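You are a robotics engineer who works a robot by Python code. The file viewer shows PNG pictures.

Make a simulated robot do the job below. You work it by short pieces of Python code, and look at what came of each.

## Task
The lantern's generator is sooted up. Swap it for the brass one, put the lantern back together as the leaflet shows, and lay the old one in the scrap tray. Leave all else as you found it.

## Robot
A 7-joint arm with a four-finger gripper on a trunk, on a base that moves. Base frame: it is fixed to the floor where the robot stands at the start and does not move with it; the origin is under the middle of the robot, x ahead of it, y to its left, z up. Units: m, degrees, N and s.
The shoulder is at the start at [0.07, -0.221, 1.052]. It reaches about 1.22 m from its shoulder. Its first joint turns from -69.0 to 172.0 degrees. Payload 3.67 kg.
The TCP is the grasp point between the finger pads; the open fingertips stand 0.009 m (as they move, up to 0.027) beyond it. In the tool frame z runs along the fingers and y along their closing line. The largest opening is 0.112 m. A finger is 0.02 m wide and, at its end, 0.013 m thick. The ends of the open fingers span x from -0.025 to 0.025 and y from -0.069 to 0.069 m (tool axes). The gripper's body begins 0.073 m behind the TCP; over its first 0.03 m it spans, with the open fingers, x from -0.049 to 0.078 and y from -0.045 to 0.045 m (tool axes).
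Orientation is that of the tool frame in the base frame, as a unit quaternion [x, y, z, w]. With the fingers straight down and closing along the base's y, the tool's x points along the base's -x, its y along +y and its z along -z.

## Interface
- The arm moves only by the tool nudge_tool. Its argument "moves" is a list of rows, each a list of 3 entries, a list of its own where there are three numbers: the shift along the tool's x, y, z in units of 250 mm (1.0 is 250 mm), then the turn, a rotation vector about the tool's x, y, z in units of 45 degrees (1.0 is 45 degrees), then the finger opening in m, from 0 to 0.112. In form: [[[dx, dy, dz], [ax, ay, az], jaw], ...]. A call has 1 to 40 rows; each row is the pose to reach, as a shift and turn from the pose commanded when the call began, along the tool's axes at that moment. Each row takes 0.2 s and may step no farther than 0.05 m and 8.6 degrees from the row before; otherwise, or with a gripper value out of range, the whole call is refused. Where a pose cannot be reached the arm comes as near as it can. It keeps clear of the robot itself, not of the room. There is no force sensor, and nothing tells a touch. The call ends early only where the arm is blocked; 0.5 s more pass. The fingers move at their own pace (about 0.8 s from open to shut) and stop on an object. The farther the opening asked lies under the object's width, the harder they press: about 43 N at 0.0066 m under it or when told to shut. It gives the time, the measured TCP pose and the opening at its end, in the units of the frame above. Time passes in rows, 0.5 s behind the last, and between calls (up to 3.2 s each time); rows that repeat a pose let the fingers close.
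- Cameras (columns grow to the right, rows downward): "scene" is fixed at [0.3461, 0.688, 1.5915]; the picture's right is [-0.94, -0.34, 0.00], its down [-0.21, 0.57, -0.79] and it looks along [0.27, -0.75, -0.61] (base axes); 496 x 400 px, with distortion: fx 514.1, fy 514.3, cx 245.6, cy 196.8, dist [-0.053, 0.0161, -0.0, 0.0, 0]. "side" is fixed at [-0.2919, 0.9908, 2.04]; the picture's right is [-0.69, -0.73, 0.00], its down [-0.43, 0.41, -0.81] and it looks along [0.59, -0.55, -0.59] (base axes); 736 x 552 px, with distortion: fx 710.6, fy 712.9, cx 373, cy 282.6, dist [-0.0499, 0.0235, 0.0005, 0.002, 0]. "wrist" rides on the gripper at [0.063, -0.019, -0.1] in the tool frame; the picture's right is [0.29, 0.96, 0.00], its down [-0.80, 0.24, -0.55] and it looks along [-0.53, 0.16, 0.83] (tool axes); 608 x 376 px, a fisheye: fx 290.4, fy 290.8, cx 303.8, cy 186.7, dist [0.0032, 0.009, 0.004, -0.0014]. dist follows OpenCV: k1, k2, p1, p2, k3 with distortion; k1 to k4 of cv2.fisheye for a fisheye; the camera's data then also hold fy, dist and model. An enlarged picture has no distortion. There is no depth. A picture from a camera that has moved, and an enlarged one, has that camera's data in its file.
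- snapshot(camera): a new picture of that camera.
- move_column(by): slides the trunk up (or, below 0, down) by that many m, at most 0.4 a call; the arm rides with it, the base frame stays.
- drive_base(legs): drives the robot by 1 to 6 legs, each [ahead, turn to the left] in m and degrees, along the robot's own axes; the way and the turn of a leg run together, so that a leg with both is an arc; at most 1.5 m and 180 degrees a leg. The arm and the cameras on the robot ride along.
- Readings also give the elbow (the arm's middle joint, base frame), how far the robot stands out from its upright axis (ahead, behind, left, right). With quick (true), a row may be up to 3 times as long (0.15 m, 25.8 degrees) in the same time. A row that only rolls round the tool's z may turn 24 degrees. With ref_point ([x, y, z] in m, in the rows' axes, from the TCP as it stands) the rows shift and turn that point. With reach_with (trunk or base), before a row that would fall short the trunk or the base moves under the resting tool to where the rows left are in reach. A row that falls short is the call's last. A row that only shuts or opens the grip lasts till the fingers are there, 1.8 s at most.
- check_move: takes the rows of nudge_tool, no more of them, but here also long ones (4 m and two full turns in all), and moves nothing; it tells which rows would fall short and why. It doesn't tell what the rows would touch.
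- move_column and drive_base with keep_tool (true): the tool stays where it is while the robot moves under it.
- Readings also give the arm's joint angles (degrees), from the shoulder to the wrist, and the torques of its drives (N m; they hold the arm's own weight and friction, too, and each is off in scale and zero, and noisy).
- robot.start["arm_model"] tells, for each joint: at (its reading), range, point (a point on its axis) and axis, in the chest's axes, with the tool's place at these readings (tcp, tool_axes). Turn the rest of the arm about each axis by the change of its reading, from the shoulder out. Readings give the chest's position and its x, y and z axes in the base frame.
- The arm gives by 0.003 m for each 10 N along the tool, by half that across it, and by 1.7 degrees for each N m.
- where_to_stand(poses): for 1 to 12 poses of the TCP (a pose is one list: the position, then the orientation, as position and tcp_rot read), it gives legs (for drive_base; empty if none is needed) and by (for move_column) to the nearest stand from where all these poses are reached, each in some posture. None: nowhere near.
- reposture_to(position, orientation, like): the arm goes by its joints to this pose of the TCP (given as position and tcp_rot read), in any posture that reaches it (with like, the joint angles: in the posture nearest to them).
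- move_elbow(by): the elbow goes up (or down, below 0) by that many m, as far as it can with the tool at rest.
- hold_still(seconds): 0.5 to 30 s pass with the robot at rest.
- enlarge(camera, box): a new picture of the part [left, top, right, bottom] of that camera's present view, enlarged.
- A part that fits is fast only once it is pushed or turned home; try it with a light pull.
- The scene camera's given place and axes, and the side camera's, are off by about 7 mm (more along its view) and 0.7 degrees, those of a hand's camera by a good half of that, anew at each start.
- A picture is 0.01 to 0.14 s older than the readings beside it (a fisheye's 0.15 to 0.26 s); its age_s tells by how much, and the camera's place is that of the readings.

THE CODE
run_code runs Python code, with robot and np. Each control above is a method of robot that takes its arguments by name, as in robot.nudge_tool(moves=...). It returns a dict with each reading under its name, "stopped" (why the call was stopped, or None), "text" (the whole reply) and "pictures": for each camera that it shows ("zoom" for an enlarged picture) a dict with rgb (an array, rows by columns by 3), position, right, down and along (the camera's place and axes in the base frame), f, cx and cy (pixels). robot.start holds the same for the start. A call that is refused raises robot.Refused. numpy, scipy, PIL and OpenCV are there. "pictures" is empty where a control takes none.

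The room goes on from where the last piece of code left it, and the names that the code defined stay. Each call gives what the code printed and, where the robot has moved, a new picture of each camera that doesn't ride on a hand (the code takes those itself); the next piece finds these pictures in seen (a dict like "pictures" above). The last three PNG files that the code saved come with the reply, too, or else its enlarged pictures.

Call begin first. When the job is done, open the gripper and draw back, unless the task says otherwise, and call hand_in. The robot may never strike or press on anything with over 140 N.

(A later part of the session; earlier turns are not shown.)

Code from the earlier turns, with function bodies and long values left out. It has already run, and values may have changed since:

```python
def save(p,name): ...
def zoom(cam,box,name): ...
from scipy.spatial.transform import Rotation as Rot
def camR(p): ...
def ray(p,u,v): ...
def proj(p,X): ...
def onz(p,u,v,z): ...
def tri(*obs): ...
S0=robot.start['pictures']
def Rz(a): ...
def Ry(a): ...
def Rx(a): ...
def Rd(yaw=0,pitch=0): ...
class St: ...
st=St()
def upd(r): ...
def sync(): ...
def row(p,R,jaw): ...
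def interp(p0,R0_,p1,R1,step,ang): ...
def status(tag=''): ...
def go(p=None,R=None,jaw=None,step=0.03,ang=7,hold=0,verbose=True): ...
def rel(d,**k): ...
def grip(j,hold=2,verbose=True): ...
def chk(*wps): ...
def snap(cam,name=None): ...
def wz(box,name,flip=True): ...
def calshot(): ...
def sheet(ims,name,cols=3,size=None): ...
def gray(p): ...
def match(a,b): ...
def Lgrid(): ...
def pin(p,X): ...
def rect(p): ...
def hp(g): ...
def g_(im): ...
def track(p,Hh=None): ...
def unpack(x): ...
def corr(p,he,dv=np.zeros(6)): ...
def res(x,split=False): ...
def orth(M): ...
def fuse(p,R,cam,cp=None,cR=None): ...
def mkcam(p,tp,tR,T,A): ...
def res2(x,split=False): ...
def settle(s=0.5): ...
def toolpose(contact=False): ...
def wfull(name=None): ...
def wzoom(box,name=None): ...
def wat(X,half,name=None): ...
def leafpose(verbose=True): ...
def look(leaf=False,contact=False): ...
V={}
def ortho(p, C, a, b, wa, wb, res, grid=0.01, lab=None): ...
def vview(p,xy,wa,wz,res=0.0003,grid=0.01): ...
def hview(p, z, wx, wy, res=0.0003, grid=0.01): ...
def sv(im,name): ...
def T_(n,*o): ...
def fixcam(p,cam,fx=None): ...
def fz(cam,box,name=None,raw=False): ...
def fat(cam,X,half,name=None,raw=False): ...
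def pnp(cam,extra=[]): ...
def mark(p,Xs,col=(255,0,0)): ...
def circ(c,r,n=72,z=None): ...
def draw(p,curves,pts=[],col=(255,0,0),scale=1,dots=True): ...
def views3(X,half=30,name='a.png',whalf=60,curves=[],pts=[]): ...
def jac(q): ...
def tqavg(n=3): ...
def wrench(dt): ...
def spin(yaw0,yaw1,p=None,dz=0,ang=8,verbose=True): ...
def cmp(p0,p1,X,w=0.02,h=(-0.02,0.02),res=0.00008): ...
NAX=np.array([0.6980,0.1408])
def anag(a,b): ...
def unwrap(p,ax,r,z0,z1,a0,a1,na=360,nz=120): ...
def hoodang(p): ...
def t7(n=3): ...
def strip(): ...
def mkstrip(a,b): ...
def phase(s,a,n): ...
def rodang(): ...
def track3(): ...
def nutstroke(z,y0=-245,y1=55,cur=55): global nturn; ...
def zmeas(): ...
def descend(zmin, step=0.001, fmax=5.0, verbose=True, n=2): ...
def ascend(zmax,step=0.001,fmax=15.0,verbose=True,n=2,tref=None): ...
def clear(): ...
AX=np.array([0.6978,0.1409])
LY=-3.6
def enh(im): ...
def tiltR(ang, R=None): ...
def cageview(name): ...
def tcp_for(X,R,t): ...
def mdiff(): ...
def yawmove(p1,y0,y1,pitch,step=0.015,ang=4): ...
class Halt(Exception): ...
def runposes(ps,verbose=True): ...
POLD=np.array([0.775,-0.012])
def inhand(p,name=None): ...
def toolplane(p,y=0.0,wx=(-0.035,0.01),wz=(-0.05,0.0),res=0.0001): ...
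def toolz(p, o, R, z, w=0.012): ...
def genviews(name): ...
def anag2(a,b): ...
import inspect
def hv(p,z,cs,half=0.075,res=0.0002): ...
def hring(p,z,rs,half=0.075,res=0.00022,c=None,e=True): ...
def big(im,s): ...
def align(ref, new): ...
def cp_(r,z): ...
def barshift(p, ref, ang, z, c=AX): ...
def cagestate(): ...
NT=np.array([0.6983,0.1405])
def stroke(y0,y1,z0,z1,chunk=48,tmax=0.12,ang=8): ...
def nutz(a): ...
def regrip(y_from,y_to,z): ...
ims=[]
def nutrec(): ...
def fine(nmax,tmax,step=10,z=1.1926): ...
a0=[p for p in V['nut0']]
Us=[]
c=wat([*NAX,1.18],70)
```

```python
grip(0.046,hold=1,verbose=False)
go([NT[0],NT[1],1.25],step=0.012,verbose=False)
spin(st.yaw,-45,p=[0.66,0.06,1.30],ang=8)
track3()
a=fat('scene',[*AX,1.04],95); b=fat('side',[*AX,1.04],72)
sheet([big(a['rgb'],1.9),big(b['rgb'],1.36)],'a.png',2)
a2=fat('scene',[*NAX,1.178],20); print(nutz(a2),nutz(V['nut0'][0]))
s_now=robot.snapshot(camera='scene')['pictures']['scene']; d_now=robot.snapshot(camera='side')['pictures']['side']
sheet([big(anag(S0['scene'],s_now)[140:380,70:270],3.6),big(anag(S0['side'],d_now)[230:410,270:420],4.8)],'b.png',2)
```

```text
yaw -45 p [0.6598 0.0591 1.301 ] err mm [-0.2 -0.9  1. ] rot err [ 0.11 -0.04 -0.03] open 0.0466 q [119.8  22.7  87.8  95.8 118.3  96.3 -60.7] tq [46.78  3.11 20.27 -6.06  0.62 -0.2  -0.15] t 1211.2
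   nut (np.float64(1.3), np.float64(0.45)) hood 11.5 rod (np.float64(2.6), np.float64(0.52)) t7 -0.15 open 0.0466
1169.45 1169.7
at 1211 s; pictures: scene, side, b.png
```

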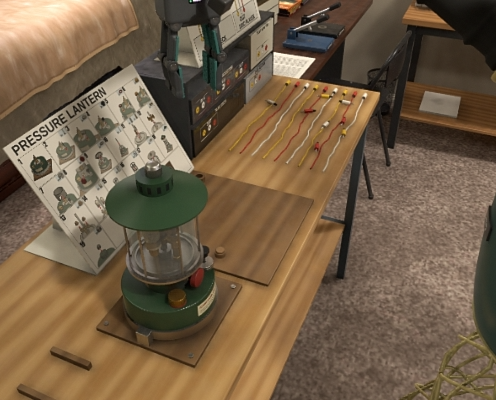

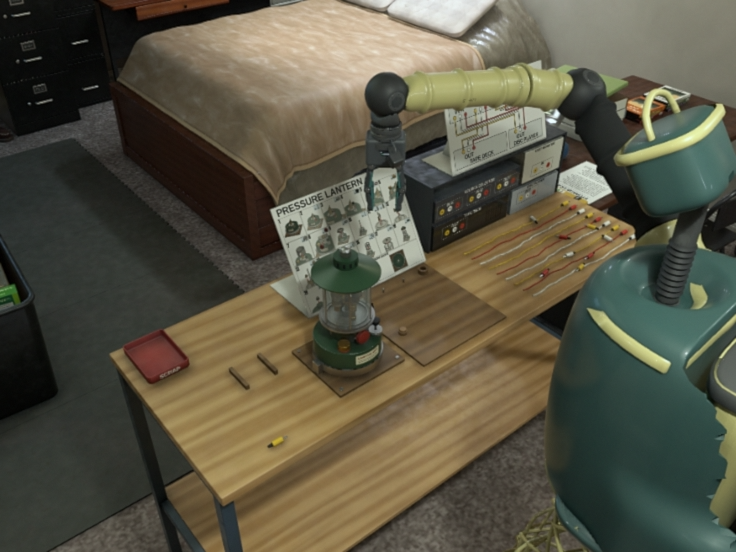

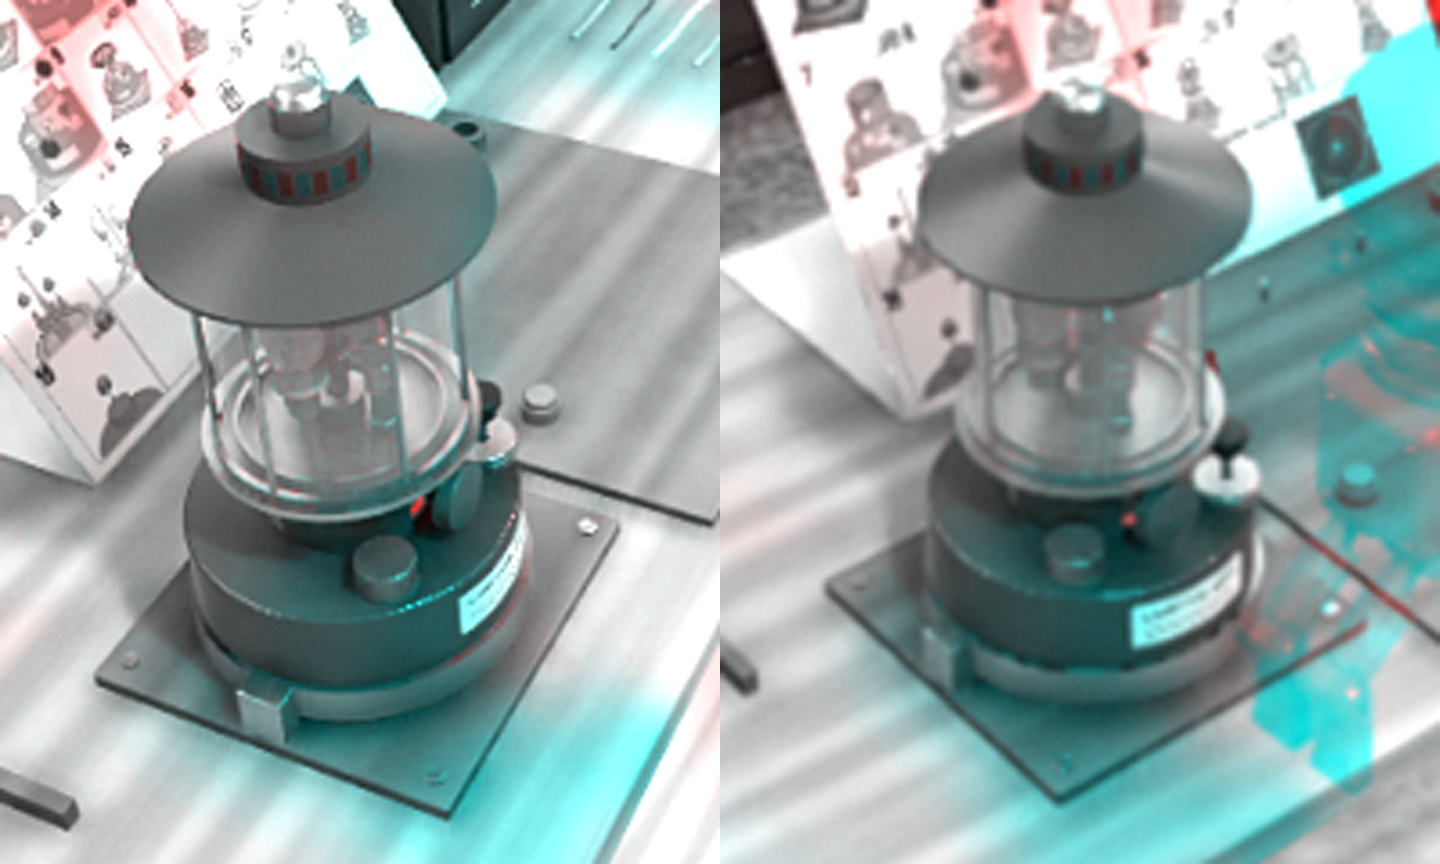

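```python
print(POLD)
YG=-105; PG=-50
Rg=Rd(YG,PG); print(np.round(Rg,3))
Pg=np.array([POLD[0],POLD[1],0.868+0.039])
pre=Pg-0.07*Rg[:,2]+[0,0,0.02]; print(pre)
hi=np.array([0.72,-0.13,1.15])
chk((np.array([0.70,-0.12,1.30]),Rd(-75,-10)),(hi,Rd(YG,-30)),(pre,Rg),(Pg,Rg))
go([0.70,-0.12,1.30],Rd(-75,-10),jaw=0.034,step=0.03,verbose=False)
go(hi,Rd(YG,-30),step=0.03); clear()
go(pre+[0,-0.01,0.05],Rg,step=0.025); clear()
w=look(); sv(w['rgb'],'b.png')
views3([*POLD[:2],0.885],30,'a.png',whalf=45)
```

```text
[ 0.775 -0.012]
[[ 0.166  0.966  0.198]
 [ 0.621 -0.259  0.74 ]
 [ 0.766  0.    -0.643]]
[ 0.7611 -0.0638  0.972 ]
every row is in reach
 p [ 0.7199 -0.131   1.1522] err mm [-0.1 -1.   2.2] rot err [-0.2  -0.3   0.19] open 0.0342 q [109.8  52.9  80.7 109.7 113.6  63.9 -21.3] tq [41.99 -3.44 22.3  -1.94  0.8  -1.08 -0.12] t 1214.9
elbow [ 0.392  -0.6116  1.316 ] forearm axis to lantern 0.389
 p [ 0.7608 -0.0733  1.0229] err mm [-0.3  0.5  0.9] rot err [-0.17 -0.1   0.07] open 0.0342 q [ 91.   52.2  83.5 107.8 112.9  38.8 -32.2] tq [44.43  3.29 22.22  2.05  0.94 -1.48 -0.13] t 1216.5
elbow [ 0.4164 -0.6116  1.2127] forearm axis to lantern 0.32
at 1217 s; pictures: scene, side, b.png, a.png
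```

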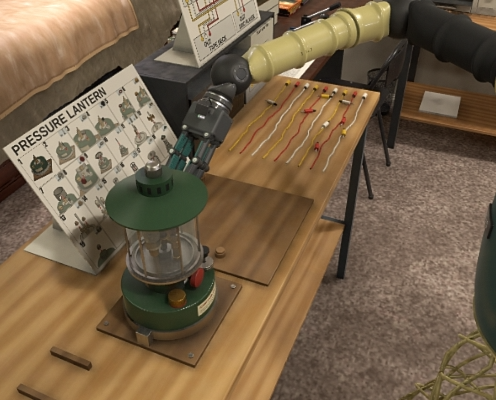

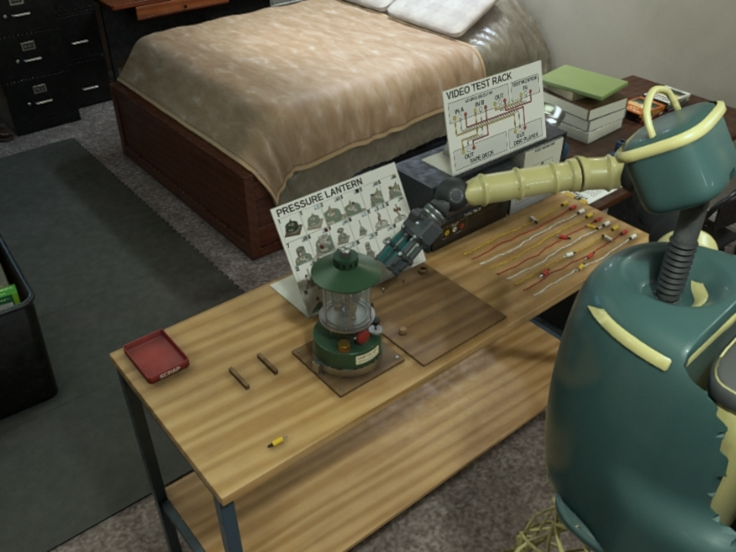

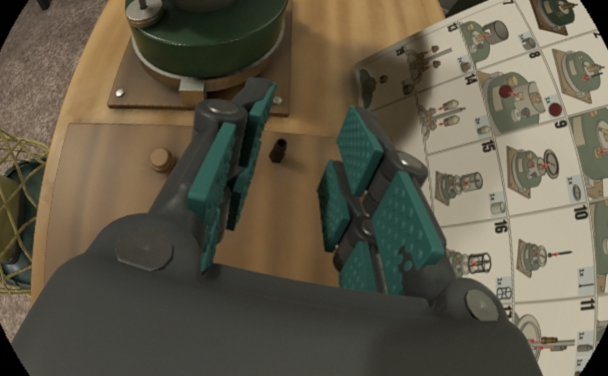

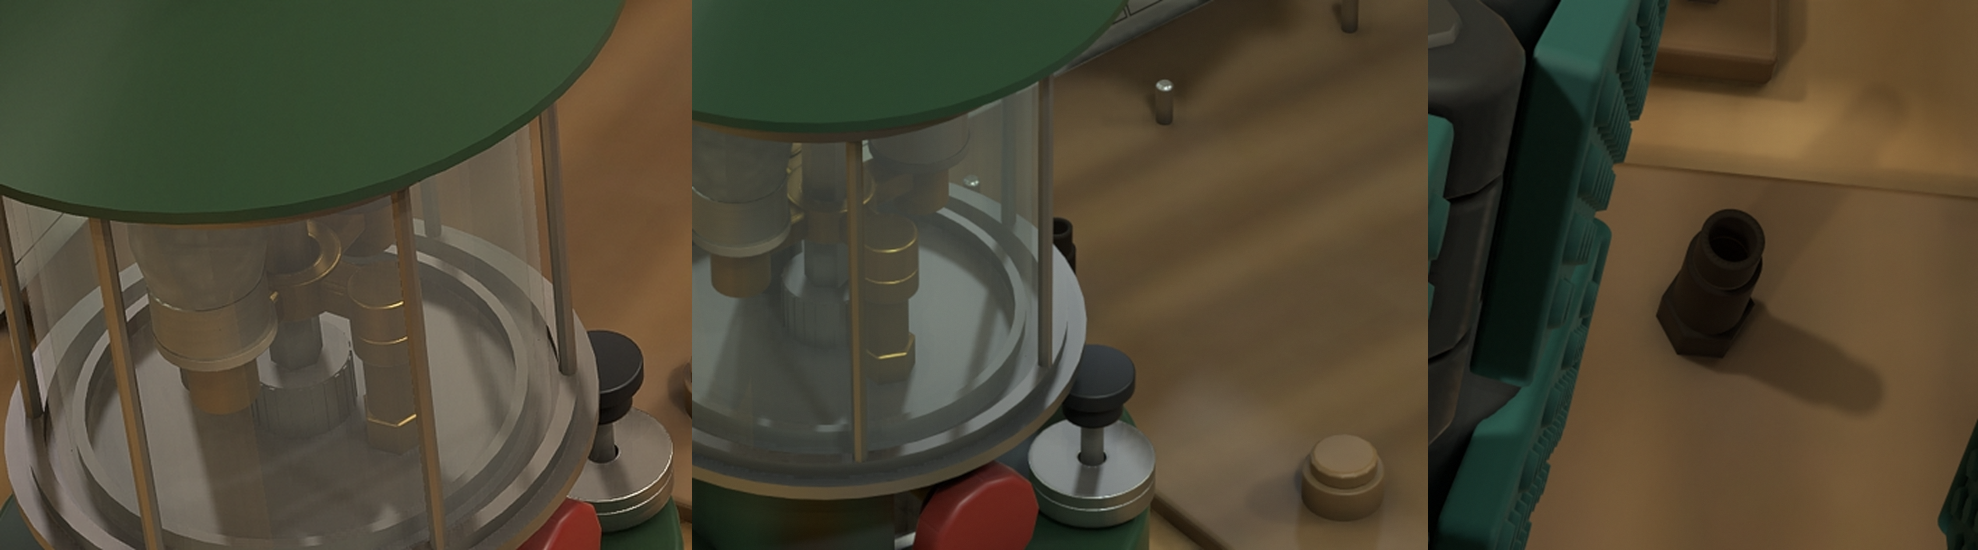

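```python
c=st.v3[2]
top=onz(c,[(1734-1428)*608/550,234*608/550],0.902) if len(inspect.signature(onz).parameters)==3 else None
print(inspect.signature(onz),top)
go(pre,Rg,step=0.02); w=look(); c=wat([*POLD[:2],0.888],40)
sheet([hring(c,0.902,[0.0045],half=0.02,res=0.00007,c=POLD[:2]),hring(c,0.868,[0.008],half=0.02,res=0.00007,c=POLD[:2])],'a.png',2)
sv(w['rgb'],'b.png')
```

```text
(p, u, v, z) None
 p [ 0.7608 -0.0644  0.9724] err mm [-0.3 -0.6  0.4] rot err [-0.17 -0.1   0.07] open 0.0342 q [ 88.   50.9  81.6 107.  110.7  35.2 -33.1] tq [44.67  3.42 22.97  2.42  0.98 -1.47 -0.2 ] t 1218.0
at 1219 s; pictures: scene, side, a.png, b.png
```

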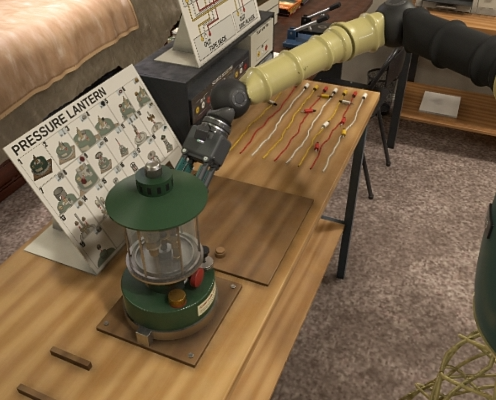

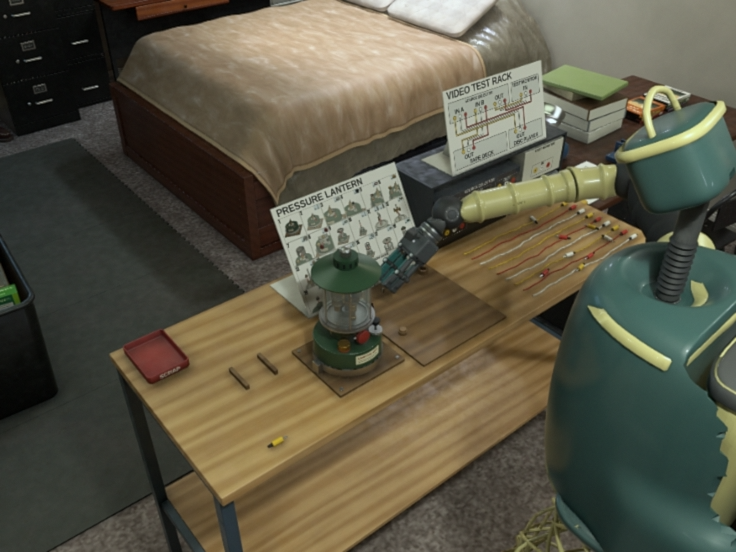

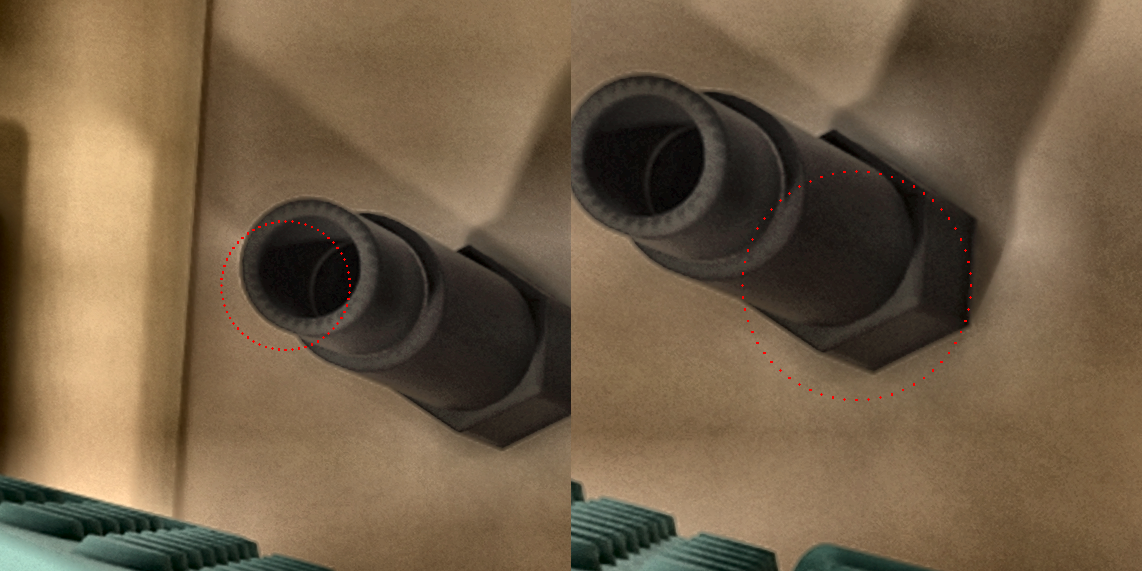

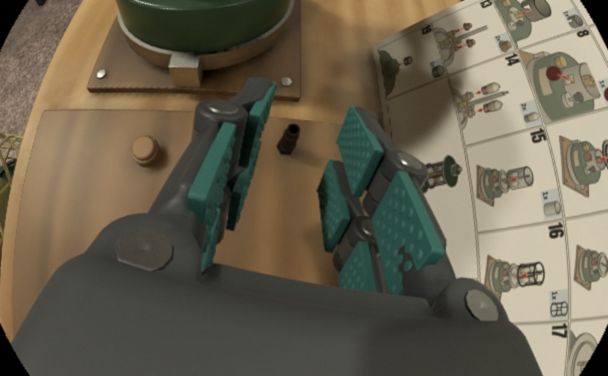

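```python
G=np.array([0.7763,-0.0135]); hh=Rg[:2,2]/np.linalg.norm(Rg[:2,2])
Pg=np.r_[G-0.002*hh,0.9135]
go(Pg+np.r_[-0.012*hh,0.028],Rg,step=0.015,verbose=False)
go(Pg,Rg,step=0.007)
w=look(); c0=wat([*G,0.888],60); print(st.tp); zp=st.tp.copy(); Rp=st.tR.copy()
grip(0.018,hold=1,verbose=False); grip(0.003,hold=2)
c1=wat([*G,0.888],60)
go(Pg+[0,0,0.03],Rg,step=0.006)
w=look(); c2=wat([*G,0.918],60); V['old_hold']=c2
FOOT=Rp.T@(np.r_[G,0.868]-zp); TOP=Rp.T@(np.r_[G,0.903]-zp); print(FOOT,TOP)
sheet([c0['rgb'],c1['rgb'],c2['rgb']],'a.png',3)
```

```text
p [ 0.7757 -0.0154  0.9145] err mm [-0.1  0.   1. ] rot err [-0.17 -0.1   0.07] open 0.0342 q [ 85.   44.6  79.2 102.9 107.3  30.4 -31.5] tq [46.4   4.37 22.64  3.81  0.97 -1.4  -0.19] t 1221.1
[ 0.7757 -0.0153  0.9137]
 p [ 0.7754 -0.0159  0.9143] err mm [-0.4 -0.5  0.8] rot err [-0.17 -0.1   0.07] open 0.0114 q [ 84.9  44.6  79.2 102.8 107.3  30.4 -31.6] tq [46.91  5.41 21.97  3.76  0.89 -1.3  -0.13] t 1223.4
 p [ 0.7753 -0.0146  0.9439] err mm [-0.5  0.8  0.4] rot err [-0.17 -0.1   0.07] open 0.0114 q [ 87.1  45.1  79.7 103.9 107.8  31.9 -30. ] tq [46.55  4.08 23.01  2.68  1.05 -1.46 -0.21] t 1224.7
[-0.0337  0.0001  0.0309] [-0.007   0.0001  0.0083]
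at 1225 s; pictures: scene, side, a.png
```

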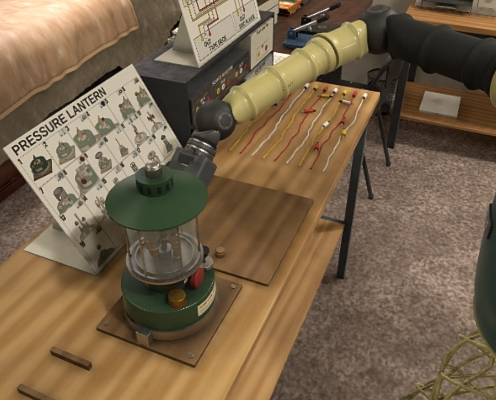

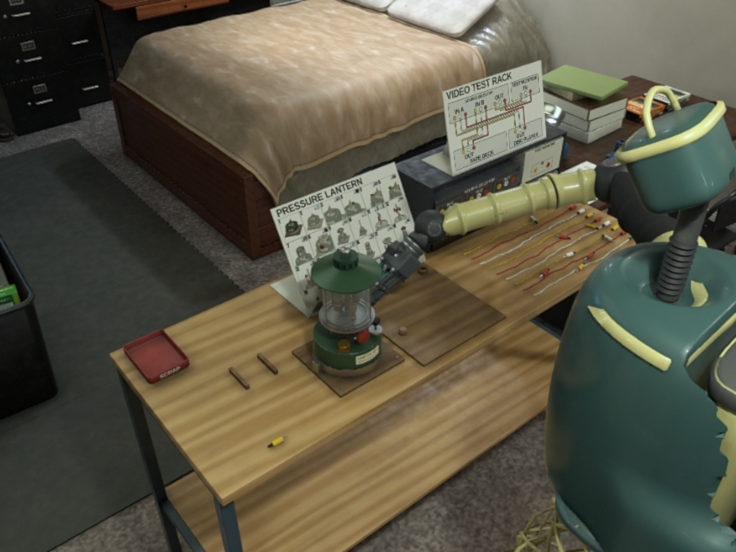

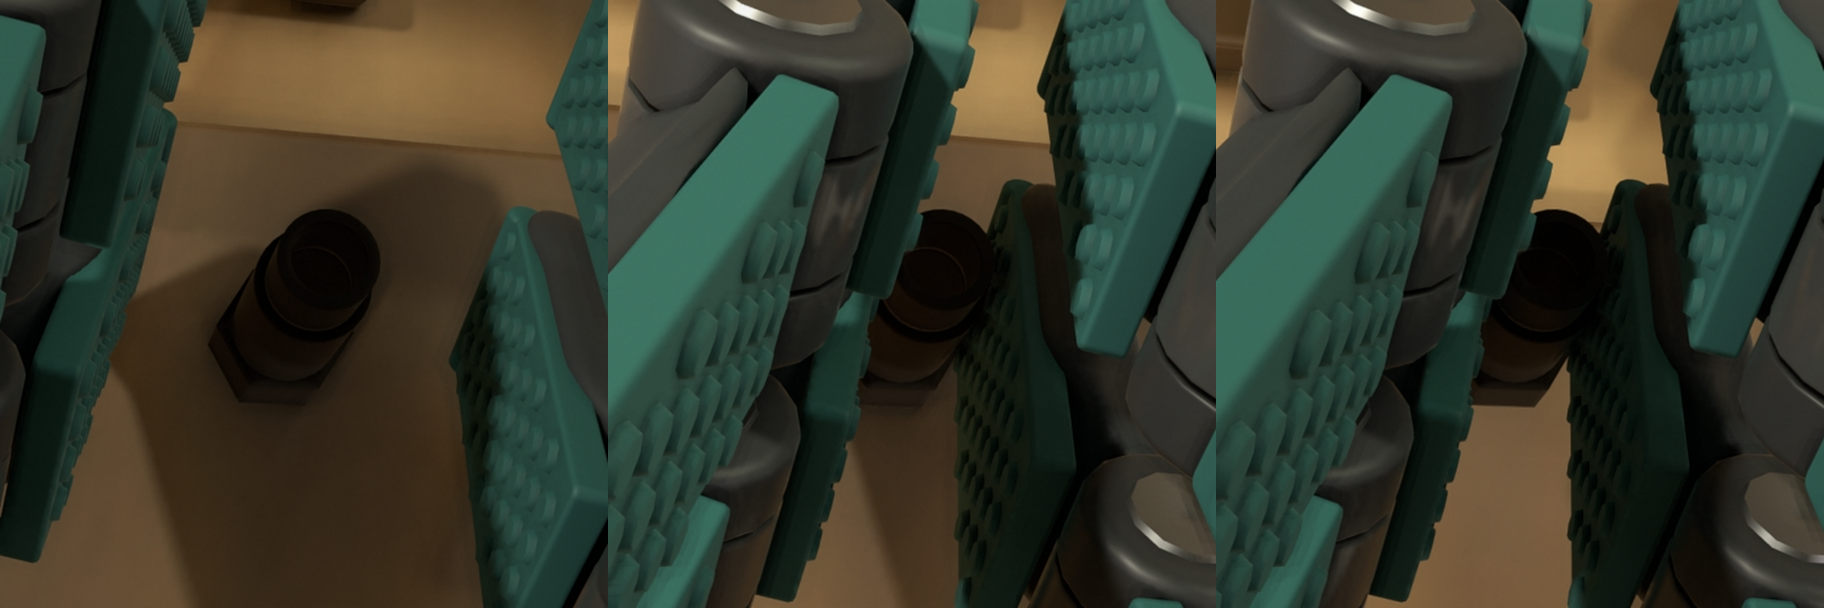

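```python
go(pre+[0,-0.02,0.04],Rg,step=0.02,verbose=False)
go(hi,Rd(YG,-30),step=0.03,verbose=False)
go([0.64,-0.12,1.33],Rd(-60,0),step=0.03,verbose=False)
go([0.42,0.25,1.36],Rd(0,0),step=0.03); clear()
TR=np.array([1.01,0.49])
def pq(p,R): return [*map(float,p),*map(float,Rot.from_matrix(R).as_quat())]
for yw in (0,LY):
    r=robot.where_to_stand(poses=[pq([*TR,0.90],Rd(yw,10)),pq([*TR,1.05],Rd(yw,10))]); print(r['text'])
chk(([0.35,0.45,1.36],Rd(45,10)))
w=look(); sv(w['rgb'],'a.png')
```

```text
p [0.4203 0.2492 1.3602] err mm [ 0.3 -0.8  0.2] rot err [-0.23 -0.11  0.11] open 0.0114 q [124.4   3.7 102.1 100.8 126.6  95.9 -77.2] tq [37.54 12.27 18.57 -7.49  0.55 -0.19 -0.16] t 1233.8
elbow [ 0.4961 -0.2203  1.5137] forearm axis to lantern 0.455
legs: [[0.0, 53.1], [0.375, 0.0], [0.0, -53.1]]
by: 0.0
legs: [[0.0, 53.1], [0.375, 0.0], [0.0, -53.1]]
by: 0.0
every row is in reach
at 1234 s; pictures: scene, side, a.png
```

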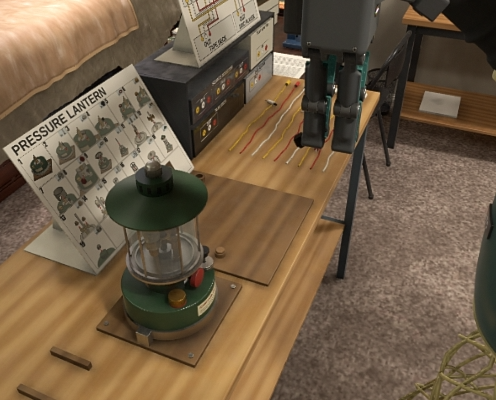

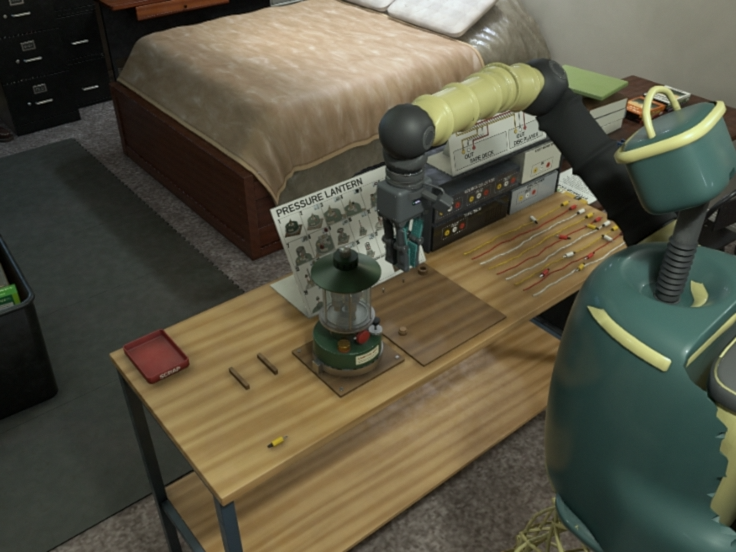

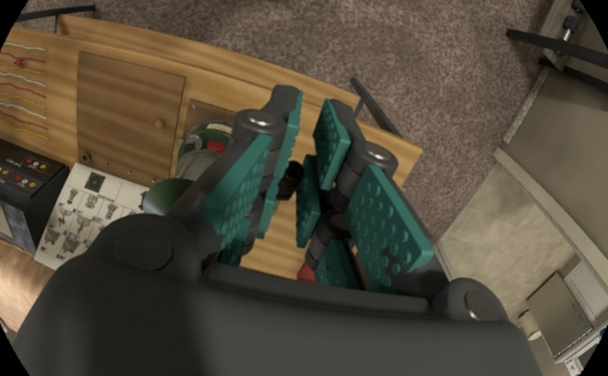

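```python
P1=[0.30,0.36,1.34]
chk((P1,Rd(0)),(P1,Rd(60)))
go(P1,Rd(0),step=0.03,verbose=False)
pics=[]
spin(0,60,verbose=True); look(); pics.append(wfull())
spin(60,-215,verbose=True); look(); pics.append(wfull())
spin(-215,0,verbose=True)
sheet([big(p['rgb'],1.6) for p in pics],'a.png',2)
sheet([hview(p,0.0,(-0.7,1.3),(-0.3,1.7),0.0022,0.2) for p in pics],'b.png',2)
print(st.r['text'])
```

```text
every row is in reach
yaw 60 p [0.3004 0.361  1.34  ] err mm [0.4 1.  0. ] rot err [-0.11  0.2   0.26] open 0.0114 q [ 123.9  -11.8  108.3   97.1  124.5   94.8 -124.4] tq [32.88 18.7  19.   -7.79  0.63 -0.23 -0.16] t 1237.9
yaw -215 p [0.3005 0.3596 1.3401] err mm [ 0.5 -0.4  0.1] rot err [ 0.    0.   -0.17] open 0.0114 q [145.7  -8.   90.9  97.2 144.6  77.9 134.6] tq [ 25.58  24.24  14.47 -12.     0.58  -0.09  -0.24] t 1246.3
yaw 0 p [0.2994 0.3607 1.3403] err mm [-0.6  0.7  0.3] rot err [0. 0. 0.] open 0.0114 q [123.  -12.  109.   97.2 123.6  95.5 -63.8] tq [33.87 17.45 19.74 -6.75  0.57 -0.22 -0.15] t 1253.3
clock: 1253.3
position: [0.2994, 0.3607, 1.3403]
tcp_rot: [0.0, 1.0, 0.0, 0.0]
opening: 0.0114
joint angles: [123.0, -12.0, 109.0, 97.2, 123.6, 95.5, -63.8]
joint torques: [33.87, 17.45, 19.74, -6.75, 0.57, -0.22, -0.15]
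elbow: [0.4825, -0.0797, 1.4974]
joints allow a turn about the tool's z of: [270.0, -110.0]
trunk travel left (down, up): [-0.66, 0.18]
robot x, y, heading: [-0.0027, 0.0029, 0.1]
stands out: [0.581, 0.28, 0.414, 0.301]
chest position: [0.001, 0.0001, 1.2111]
chest axes: [[1.0, 0.0, -0.0004], [0.0, 1.0, -0.0002], [0.0004, 0.0002, 1.0]]
at 1253 s; pictures: scene, side, a.png, b.png
```

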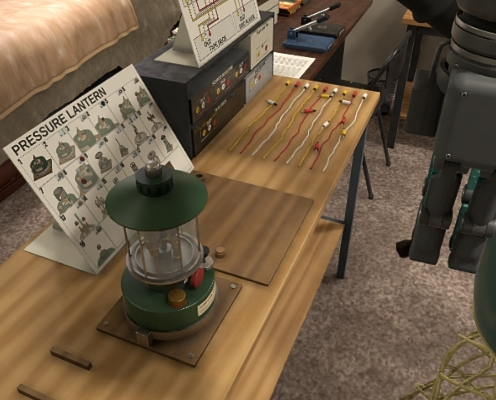

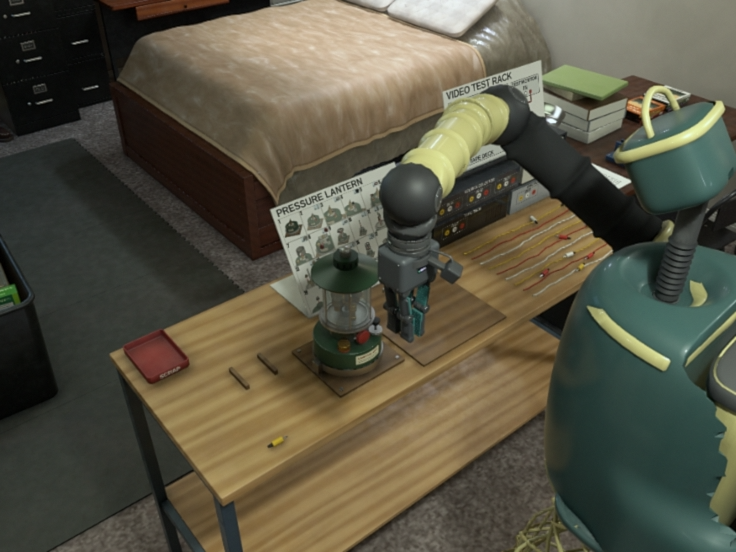

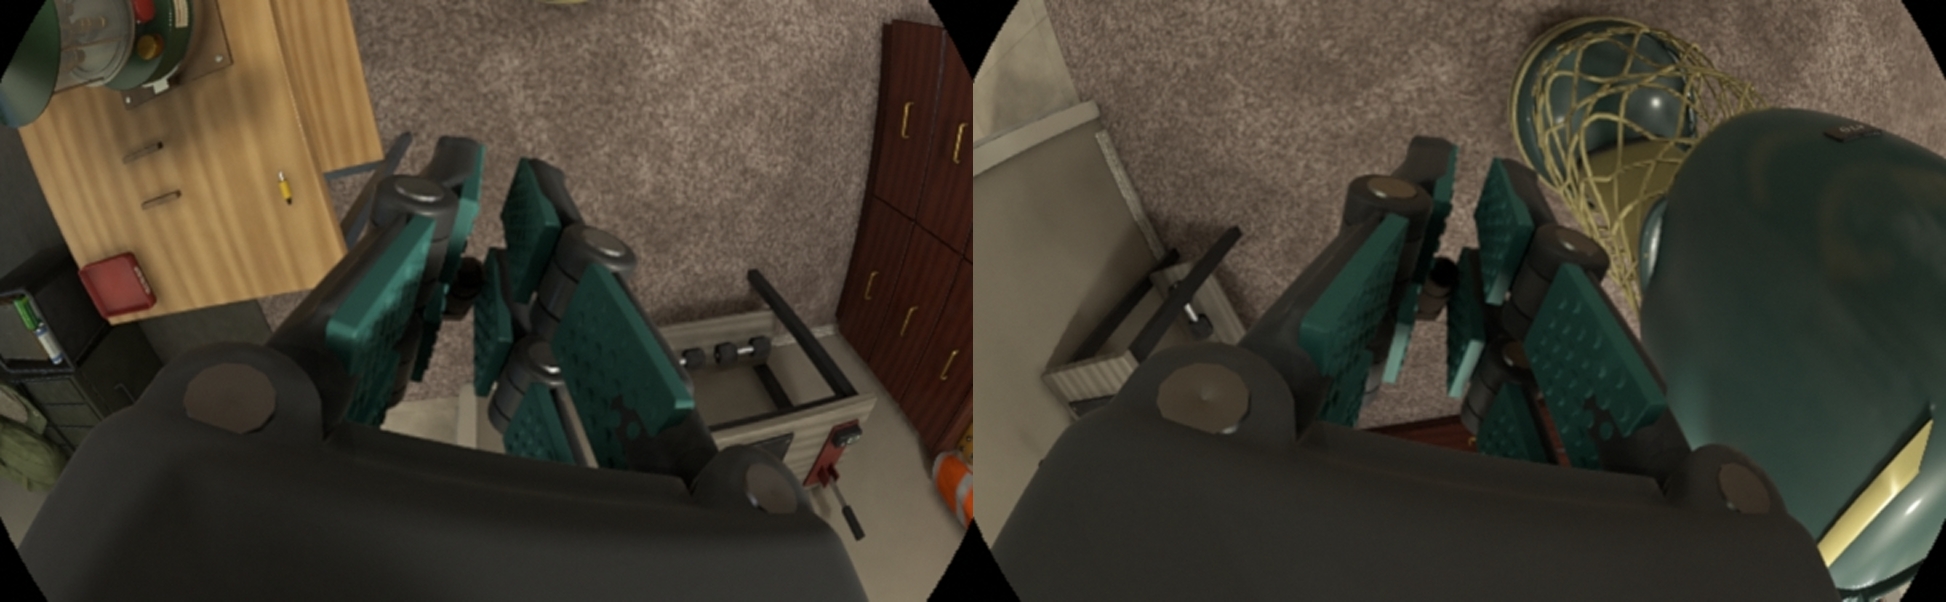

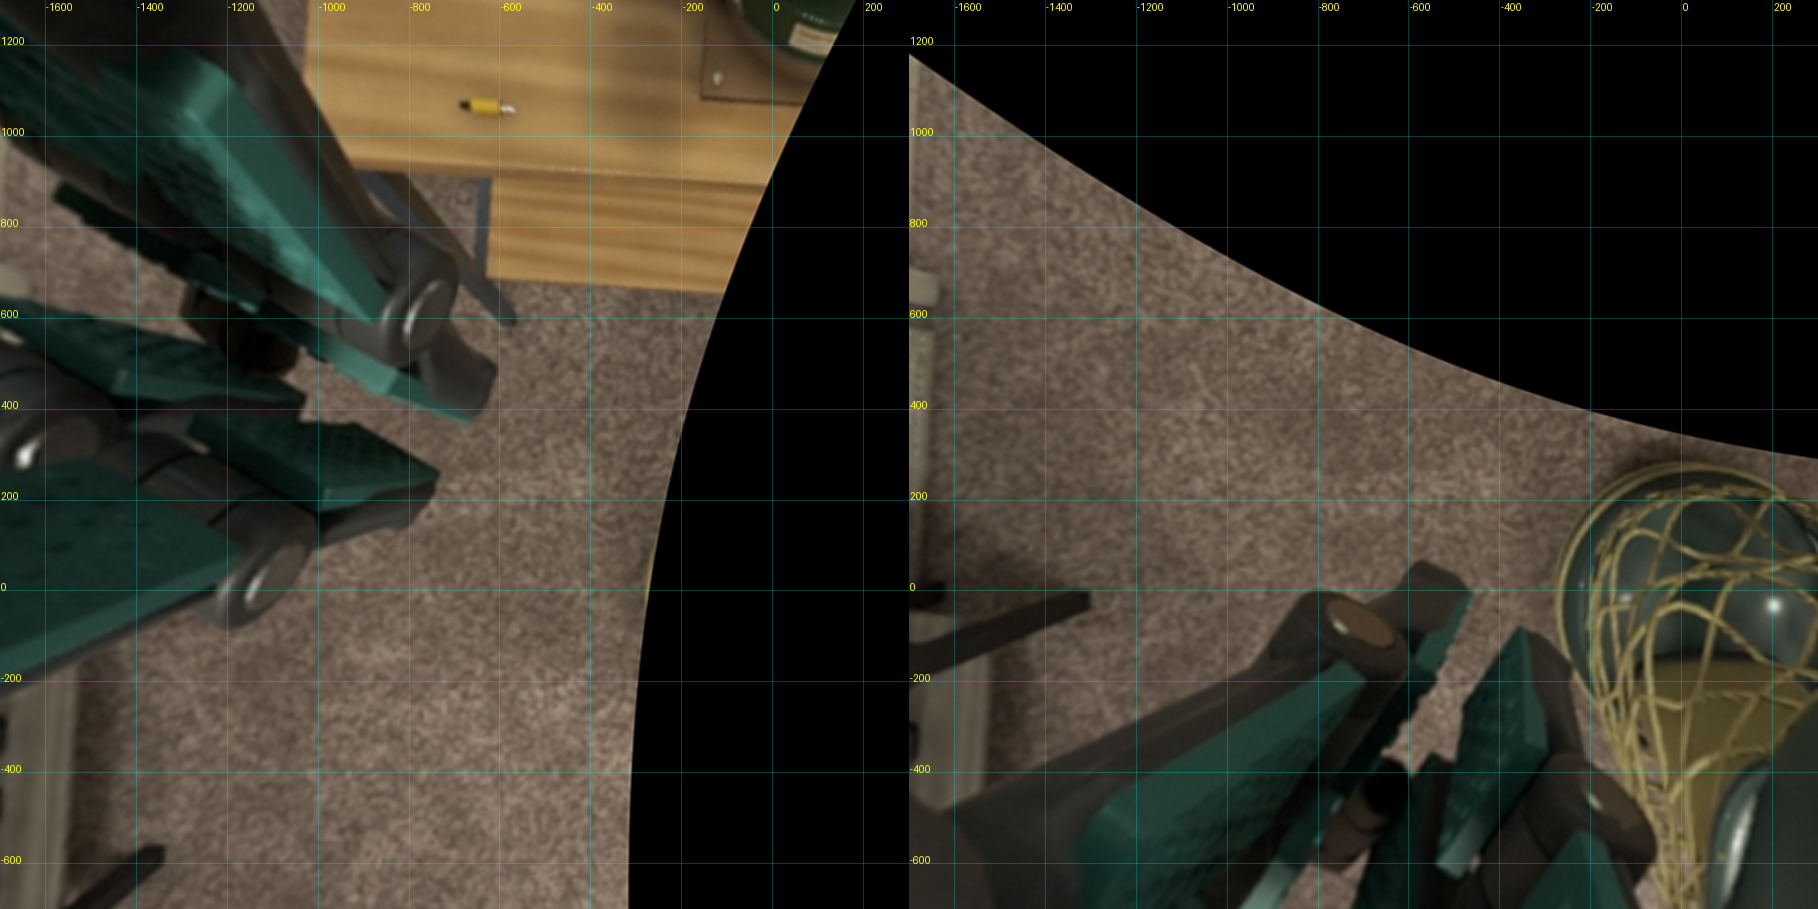

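```python
go([0.42,0.10,1.36],Rd(0),step=0.03)
r=robot.drive_base(legs=[[0,79.0],[0.69,0],[0,-79.0]]); upd(r); print(r['stopped']); print(r['text']); sync()
w=robot.snapshot(camera='wrist')['pictures']['wrist']; sv(big(w['rgb'],1.5),'a.png')
```

```text
p [0.4182 0.0999 1.3586] err mm [-1.8 -0.1 -1.4] rot err [0.23 0.   0.  ] open 0.0114 q [121.2  19.9 106.1 114.9 128.4  99.3 -77.5] tq [37.54  5.18 16.72 -8.53  0.65 -0.3  -0.09] t 1255.8
None
clock: 1266.3
position: [0.5544, 0.7718, 1.36]
tcp_rot: [0.004, 1.0, 0.001, 0.0]
opening: 0.0114
joint angles: [121.2, 19.9, 106.0, 114.8, 128.4, 99.3, -77.5]
joint torques: [37.86, 4.31, 16.85, -8.25, 0.56, -0.1, -0.31]
elbow: [0.626, 0.3085, 1.4798]
trunk travel left (down, up): [-0.66, 0.18]
robot x, y, heading: [0.1354, 0.6773, -0.5]
stands out: [0.583, 0.28, 0.3, 0.445]
chest position: [0.1353, 0.6767, 1.2109]
chest axes: [[1.0, -0.0085, 0.0], [0.0085, 1.0, 0.0005], [0.0, -0.0005, 1.0]]
at 1266 s; pictures: scene, side, a.png
```

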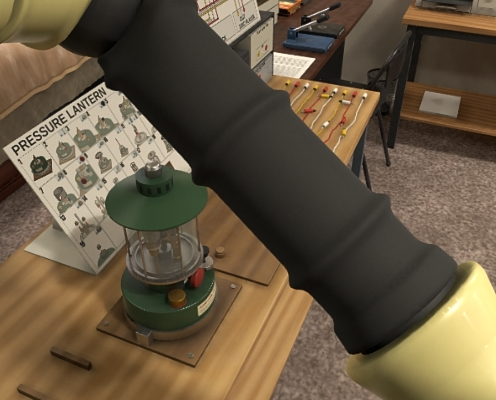

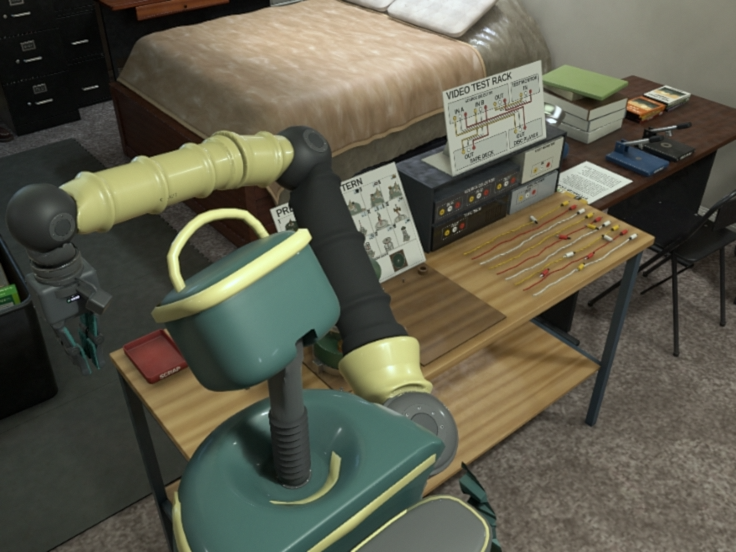

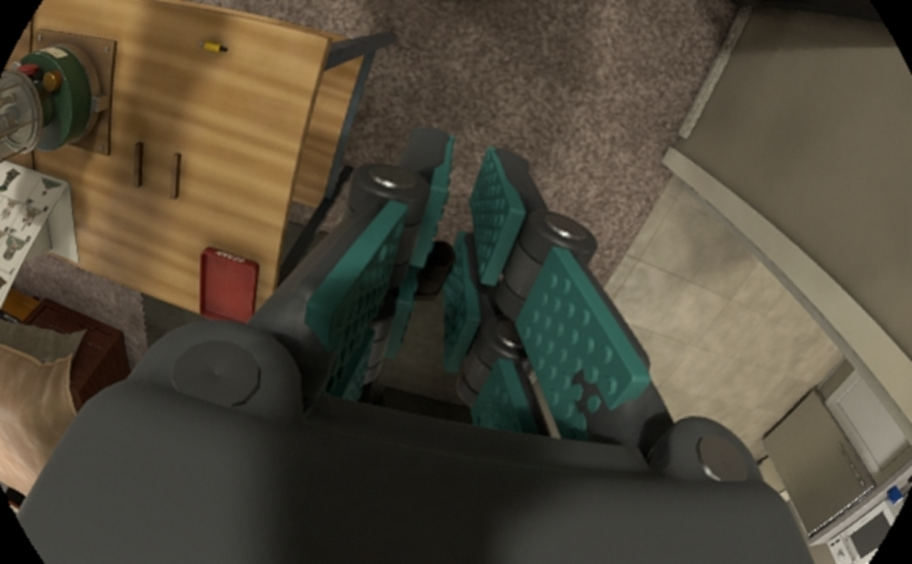

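```python
def clear2():
    e=np.array(st.r['elbow']); wv=st.p-0.2215*st.R[:,2]
    sh=np.array([0.1353+0.07,0.6767-0.221,float(st.r['text'].split('chest position: [')[1].split(']')[0].split(',')[2])])
    t=np.linspace(0,1,60)[:,None]; L=np.r_[sh+(e-sh)*t,e+(wv-e)*t]; r=np.linalg.norm(L[:,:2]-AX,axis=1)
    d=min(np.hypot(np.maximum(r-0.082,0),np.maximum(L[:,2]-1.13,0)).min(),np.hypot(np.maximum(r-0.03,0),np.maximum(L[:,2]-1.19,0)).min())
    print('elbow',e,'arm axis to lantern',round(d,3)); return d
RT=Rd(LY,12)
chk(([0.85,0.62,1.25],RT),([0.96,0.50,1.05],RT),([1.0,0.49,0.895],RT))
go([0.85,0.62,1.25],RT,step=0.03); clear2()
go([0.95,0.54,1.12],RT,step=0.03); clear2()
w=look(); sv(big(w['rgb'],1.5),'a.png')
d=fat('side',[*TR,0.865],55)
sheet([hview(w,0.862,(0.9,1.12),(0.38,0.6),0.0003,0.02),hview(d,0.862,(0.9,1.12),(0.38,0.6),0.0003,0.02)],'b.png',2)
```

```text
every row is in reach
 p [0.8511 0.621  1.2492] err mm [ 1.1  1.  -0.8] rot err [-0.2  -0.17  0.01] open 0.0114 q [ 112.8   34.3   90.3  103.9   99.8   94.7 -107.2] tq [46.11  0.51 21.36 -4.03  0.26 -0.46 -0.17] t 1269.9
elbow [0.6127 0.1896 1.3872] arm axis to lantern 0.209
 p [0.9501 0.5405 1.1202] err mm [0.1 0.5 0.2] rot err [-0.22 -0.28  0.12] open 0.0114 q [ 103.6   38.3   85.3   97.    90.2   86.8 -118.5] tq [50.62  0.8  21.88 -2.17  0.29 -0.39 -0.11] t 1272.5
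elbow [0.6157 0.1599 1.308 ] arm axis to lantern 0.129
at 1273 s; pictures: scene, side, a.png, b.png
```

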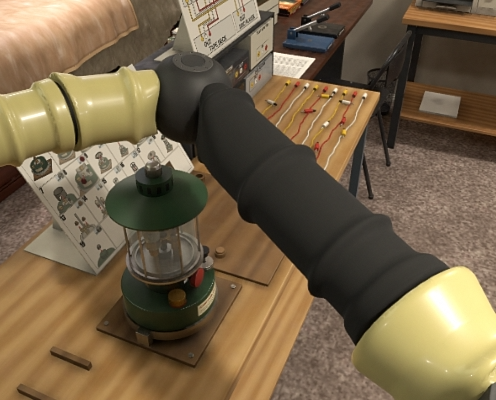

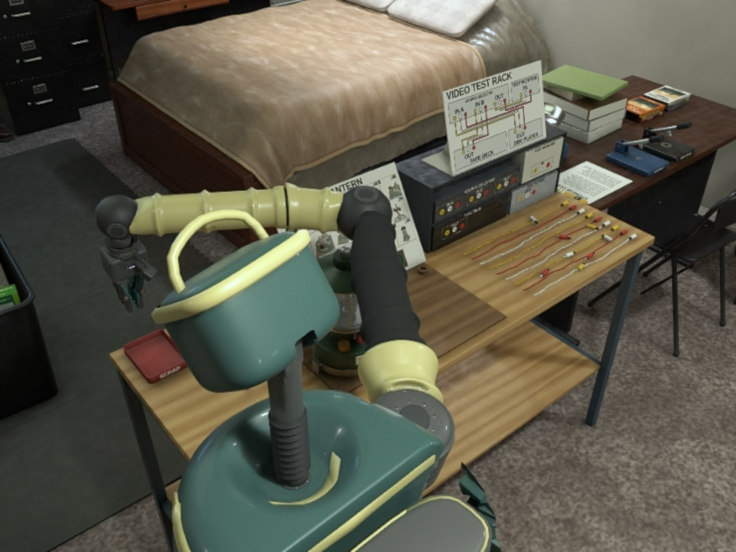

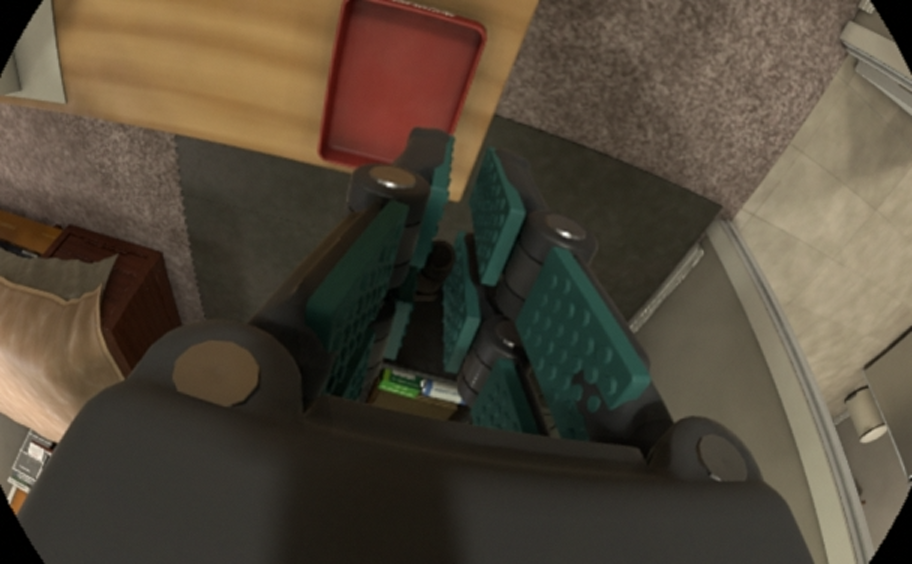

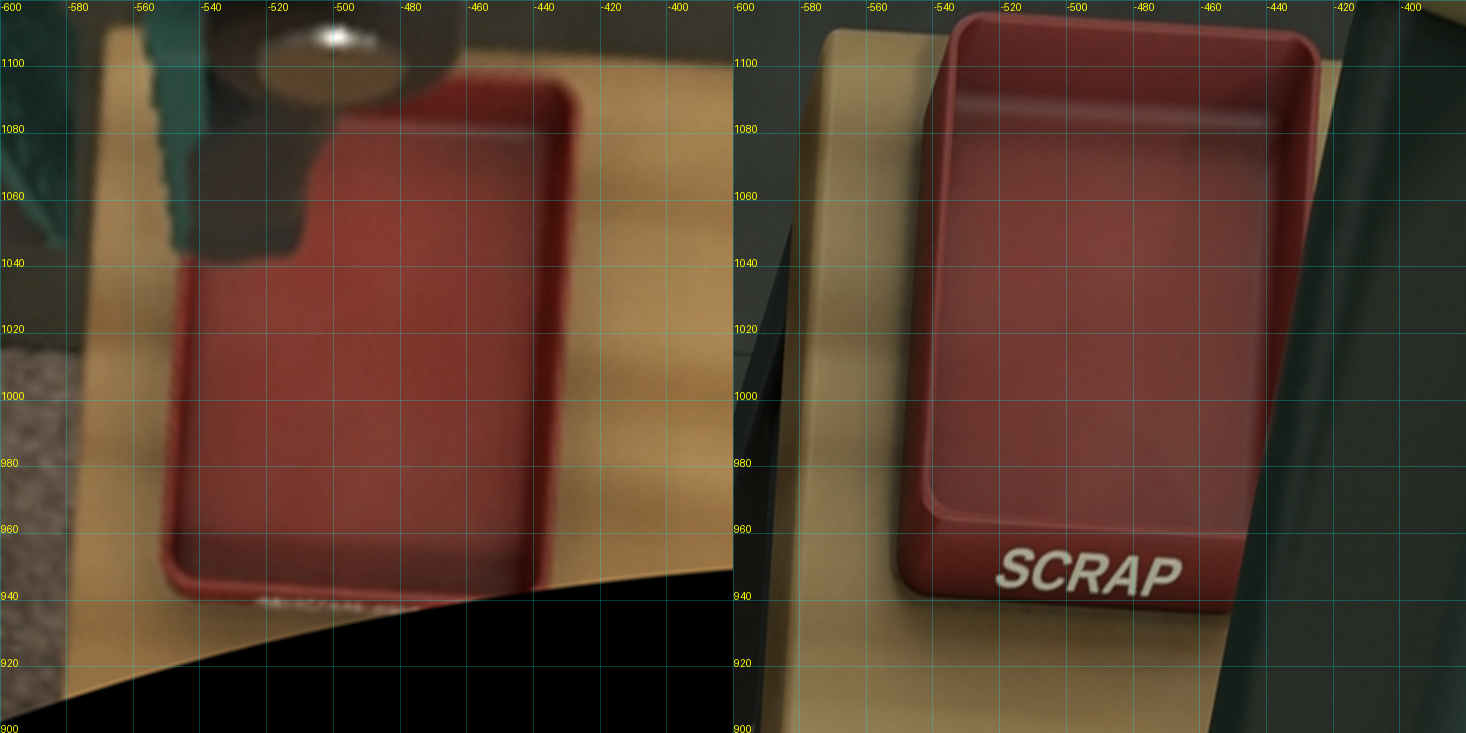

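```python
r=robot.move_elbow(by=0.14); upd(r); status(); clear2()
r=robot.move_column(by=0.14,keep_tool=True); upd(r); print(r['stopped']); status(); clear2()
print(r['text'])
```

```text
p [0.9501 0.542  1.1192] err mm [ 0.1  2.  -0.8] rot err [-0.1  -0.17  0.13] open 0.0114 q [ 122.3   33.4   58.7   97.1  104.7   69.6 -120.6] tq [48.62 -1.98 19.98 -5.59  0.38 -0.27 -0.19] t 1274.7
elbow [0.5948 0.1929 1.4364] arm axis to lantern 0.247
None
 p [0.9497 0.5418 1.1191] err mm [-0.3  1.8 -0.9] rot err [-0.1  -0.17  0.13] open 0.0114 q [ 114.5   32.2   53.8   98.9   96.5   60.3 -115.5] tq [51.26 -0.42 20.24 -3.7   0.36 -0.28 -0.15] t 1277.4
elbow [0.6212 0.1995 1.5211] arm axis to lantern 0.306
clock: 1277.4
position: [0.9497, 0.5418, 1.1191]
tcp_rot: [0.03, 0.994, -0.004, 0.106]
opening: 0.0114
joint angles: [114.5, 32.2, 53.8, 98.9, 96.5, 60.3, -115.5]
joint torques: [51.26, -0.42, 20.24, -3.7, 0.36, -0.28, -0.15]
elbow: [0.6212, 0.1995, 1.5211]
trunk travel left (down, up): [-0.8, 0.04]
robot x, y, heading: [0.1354, 0.6773, -0.5]
stands out: [0.848, 0.28, 0.3, 0.571]
chest position: [0.1351, 0.6768, 1.3513]
chest axes: [[1.0, -0.0085, -0.0003], [0.0085, 1.0, 0.0004], [0.0003, -0.0004, 1.0]]
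at 1277 s; pictures: scene, side
```

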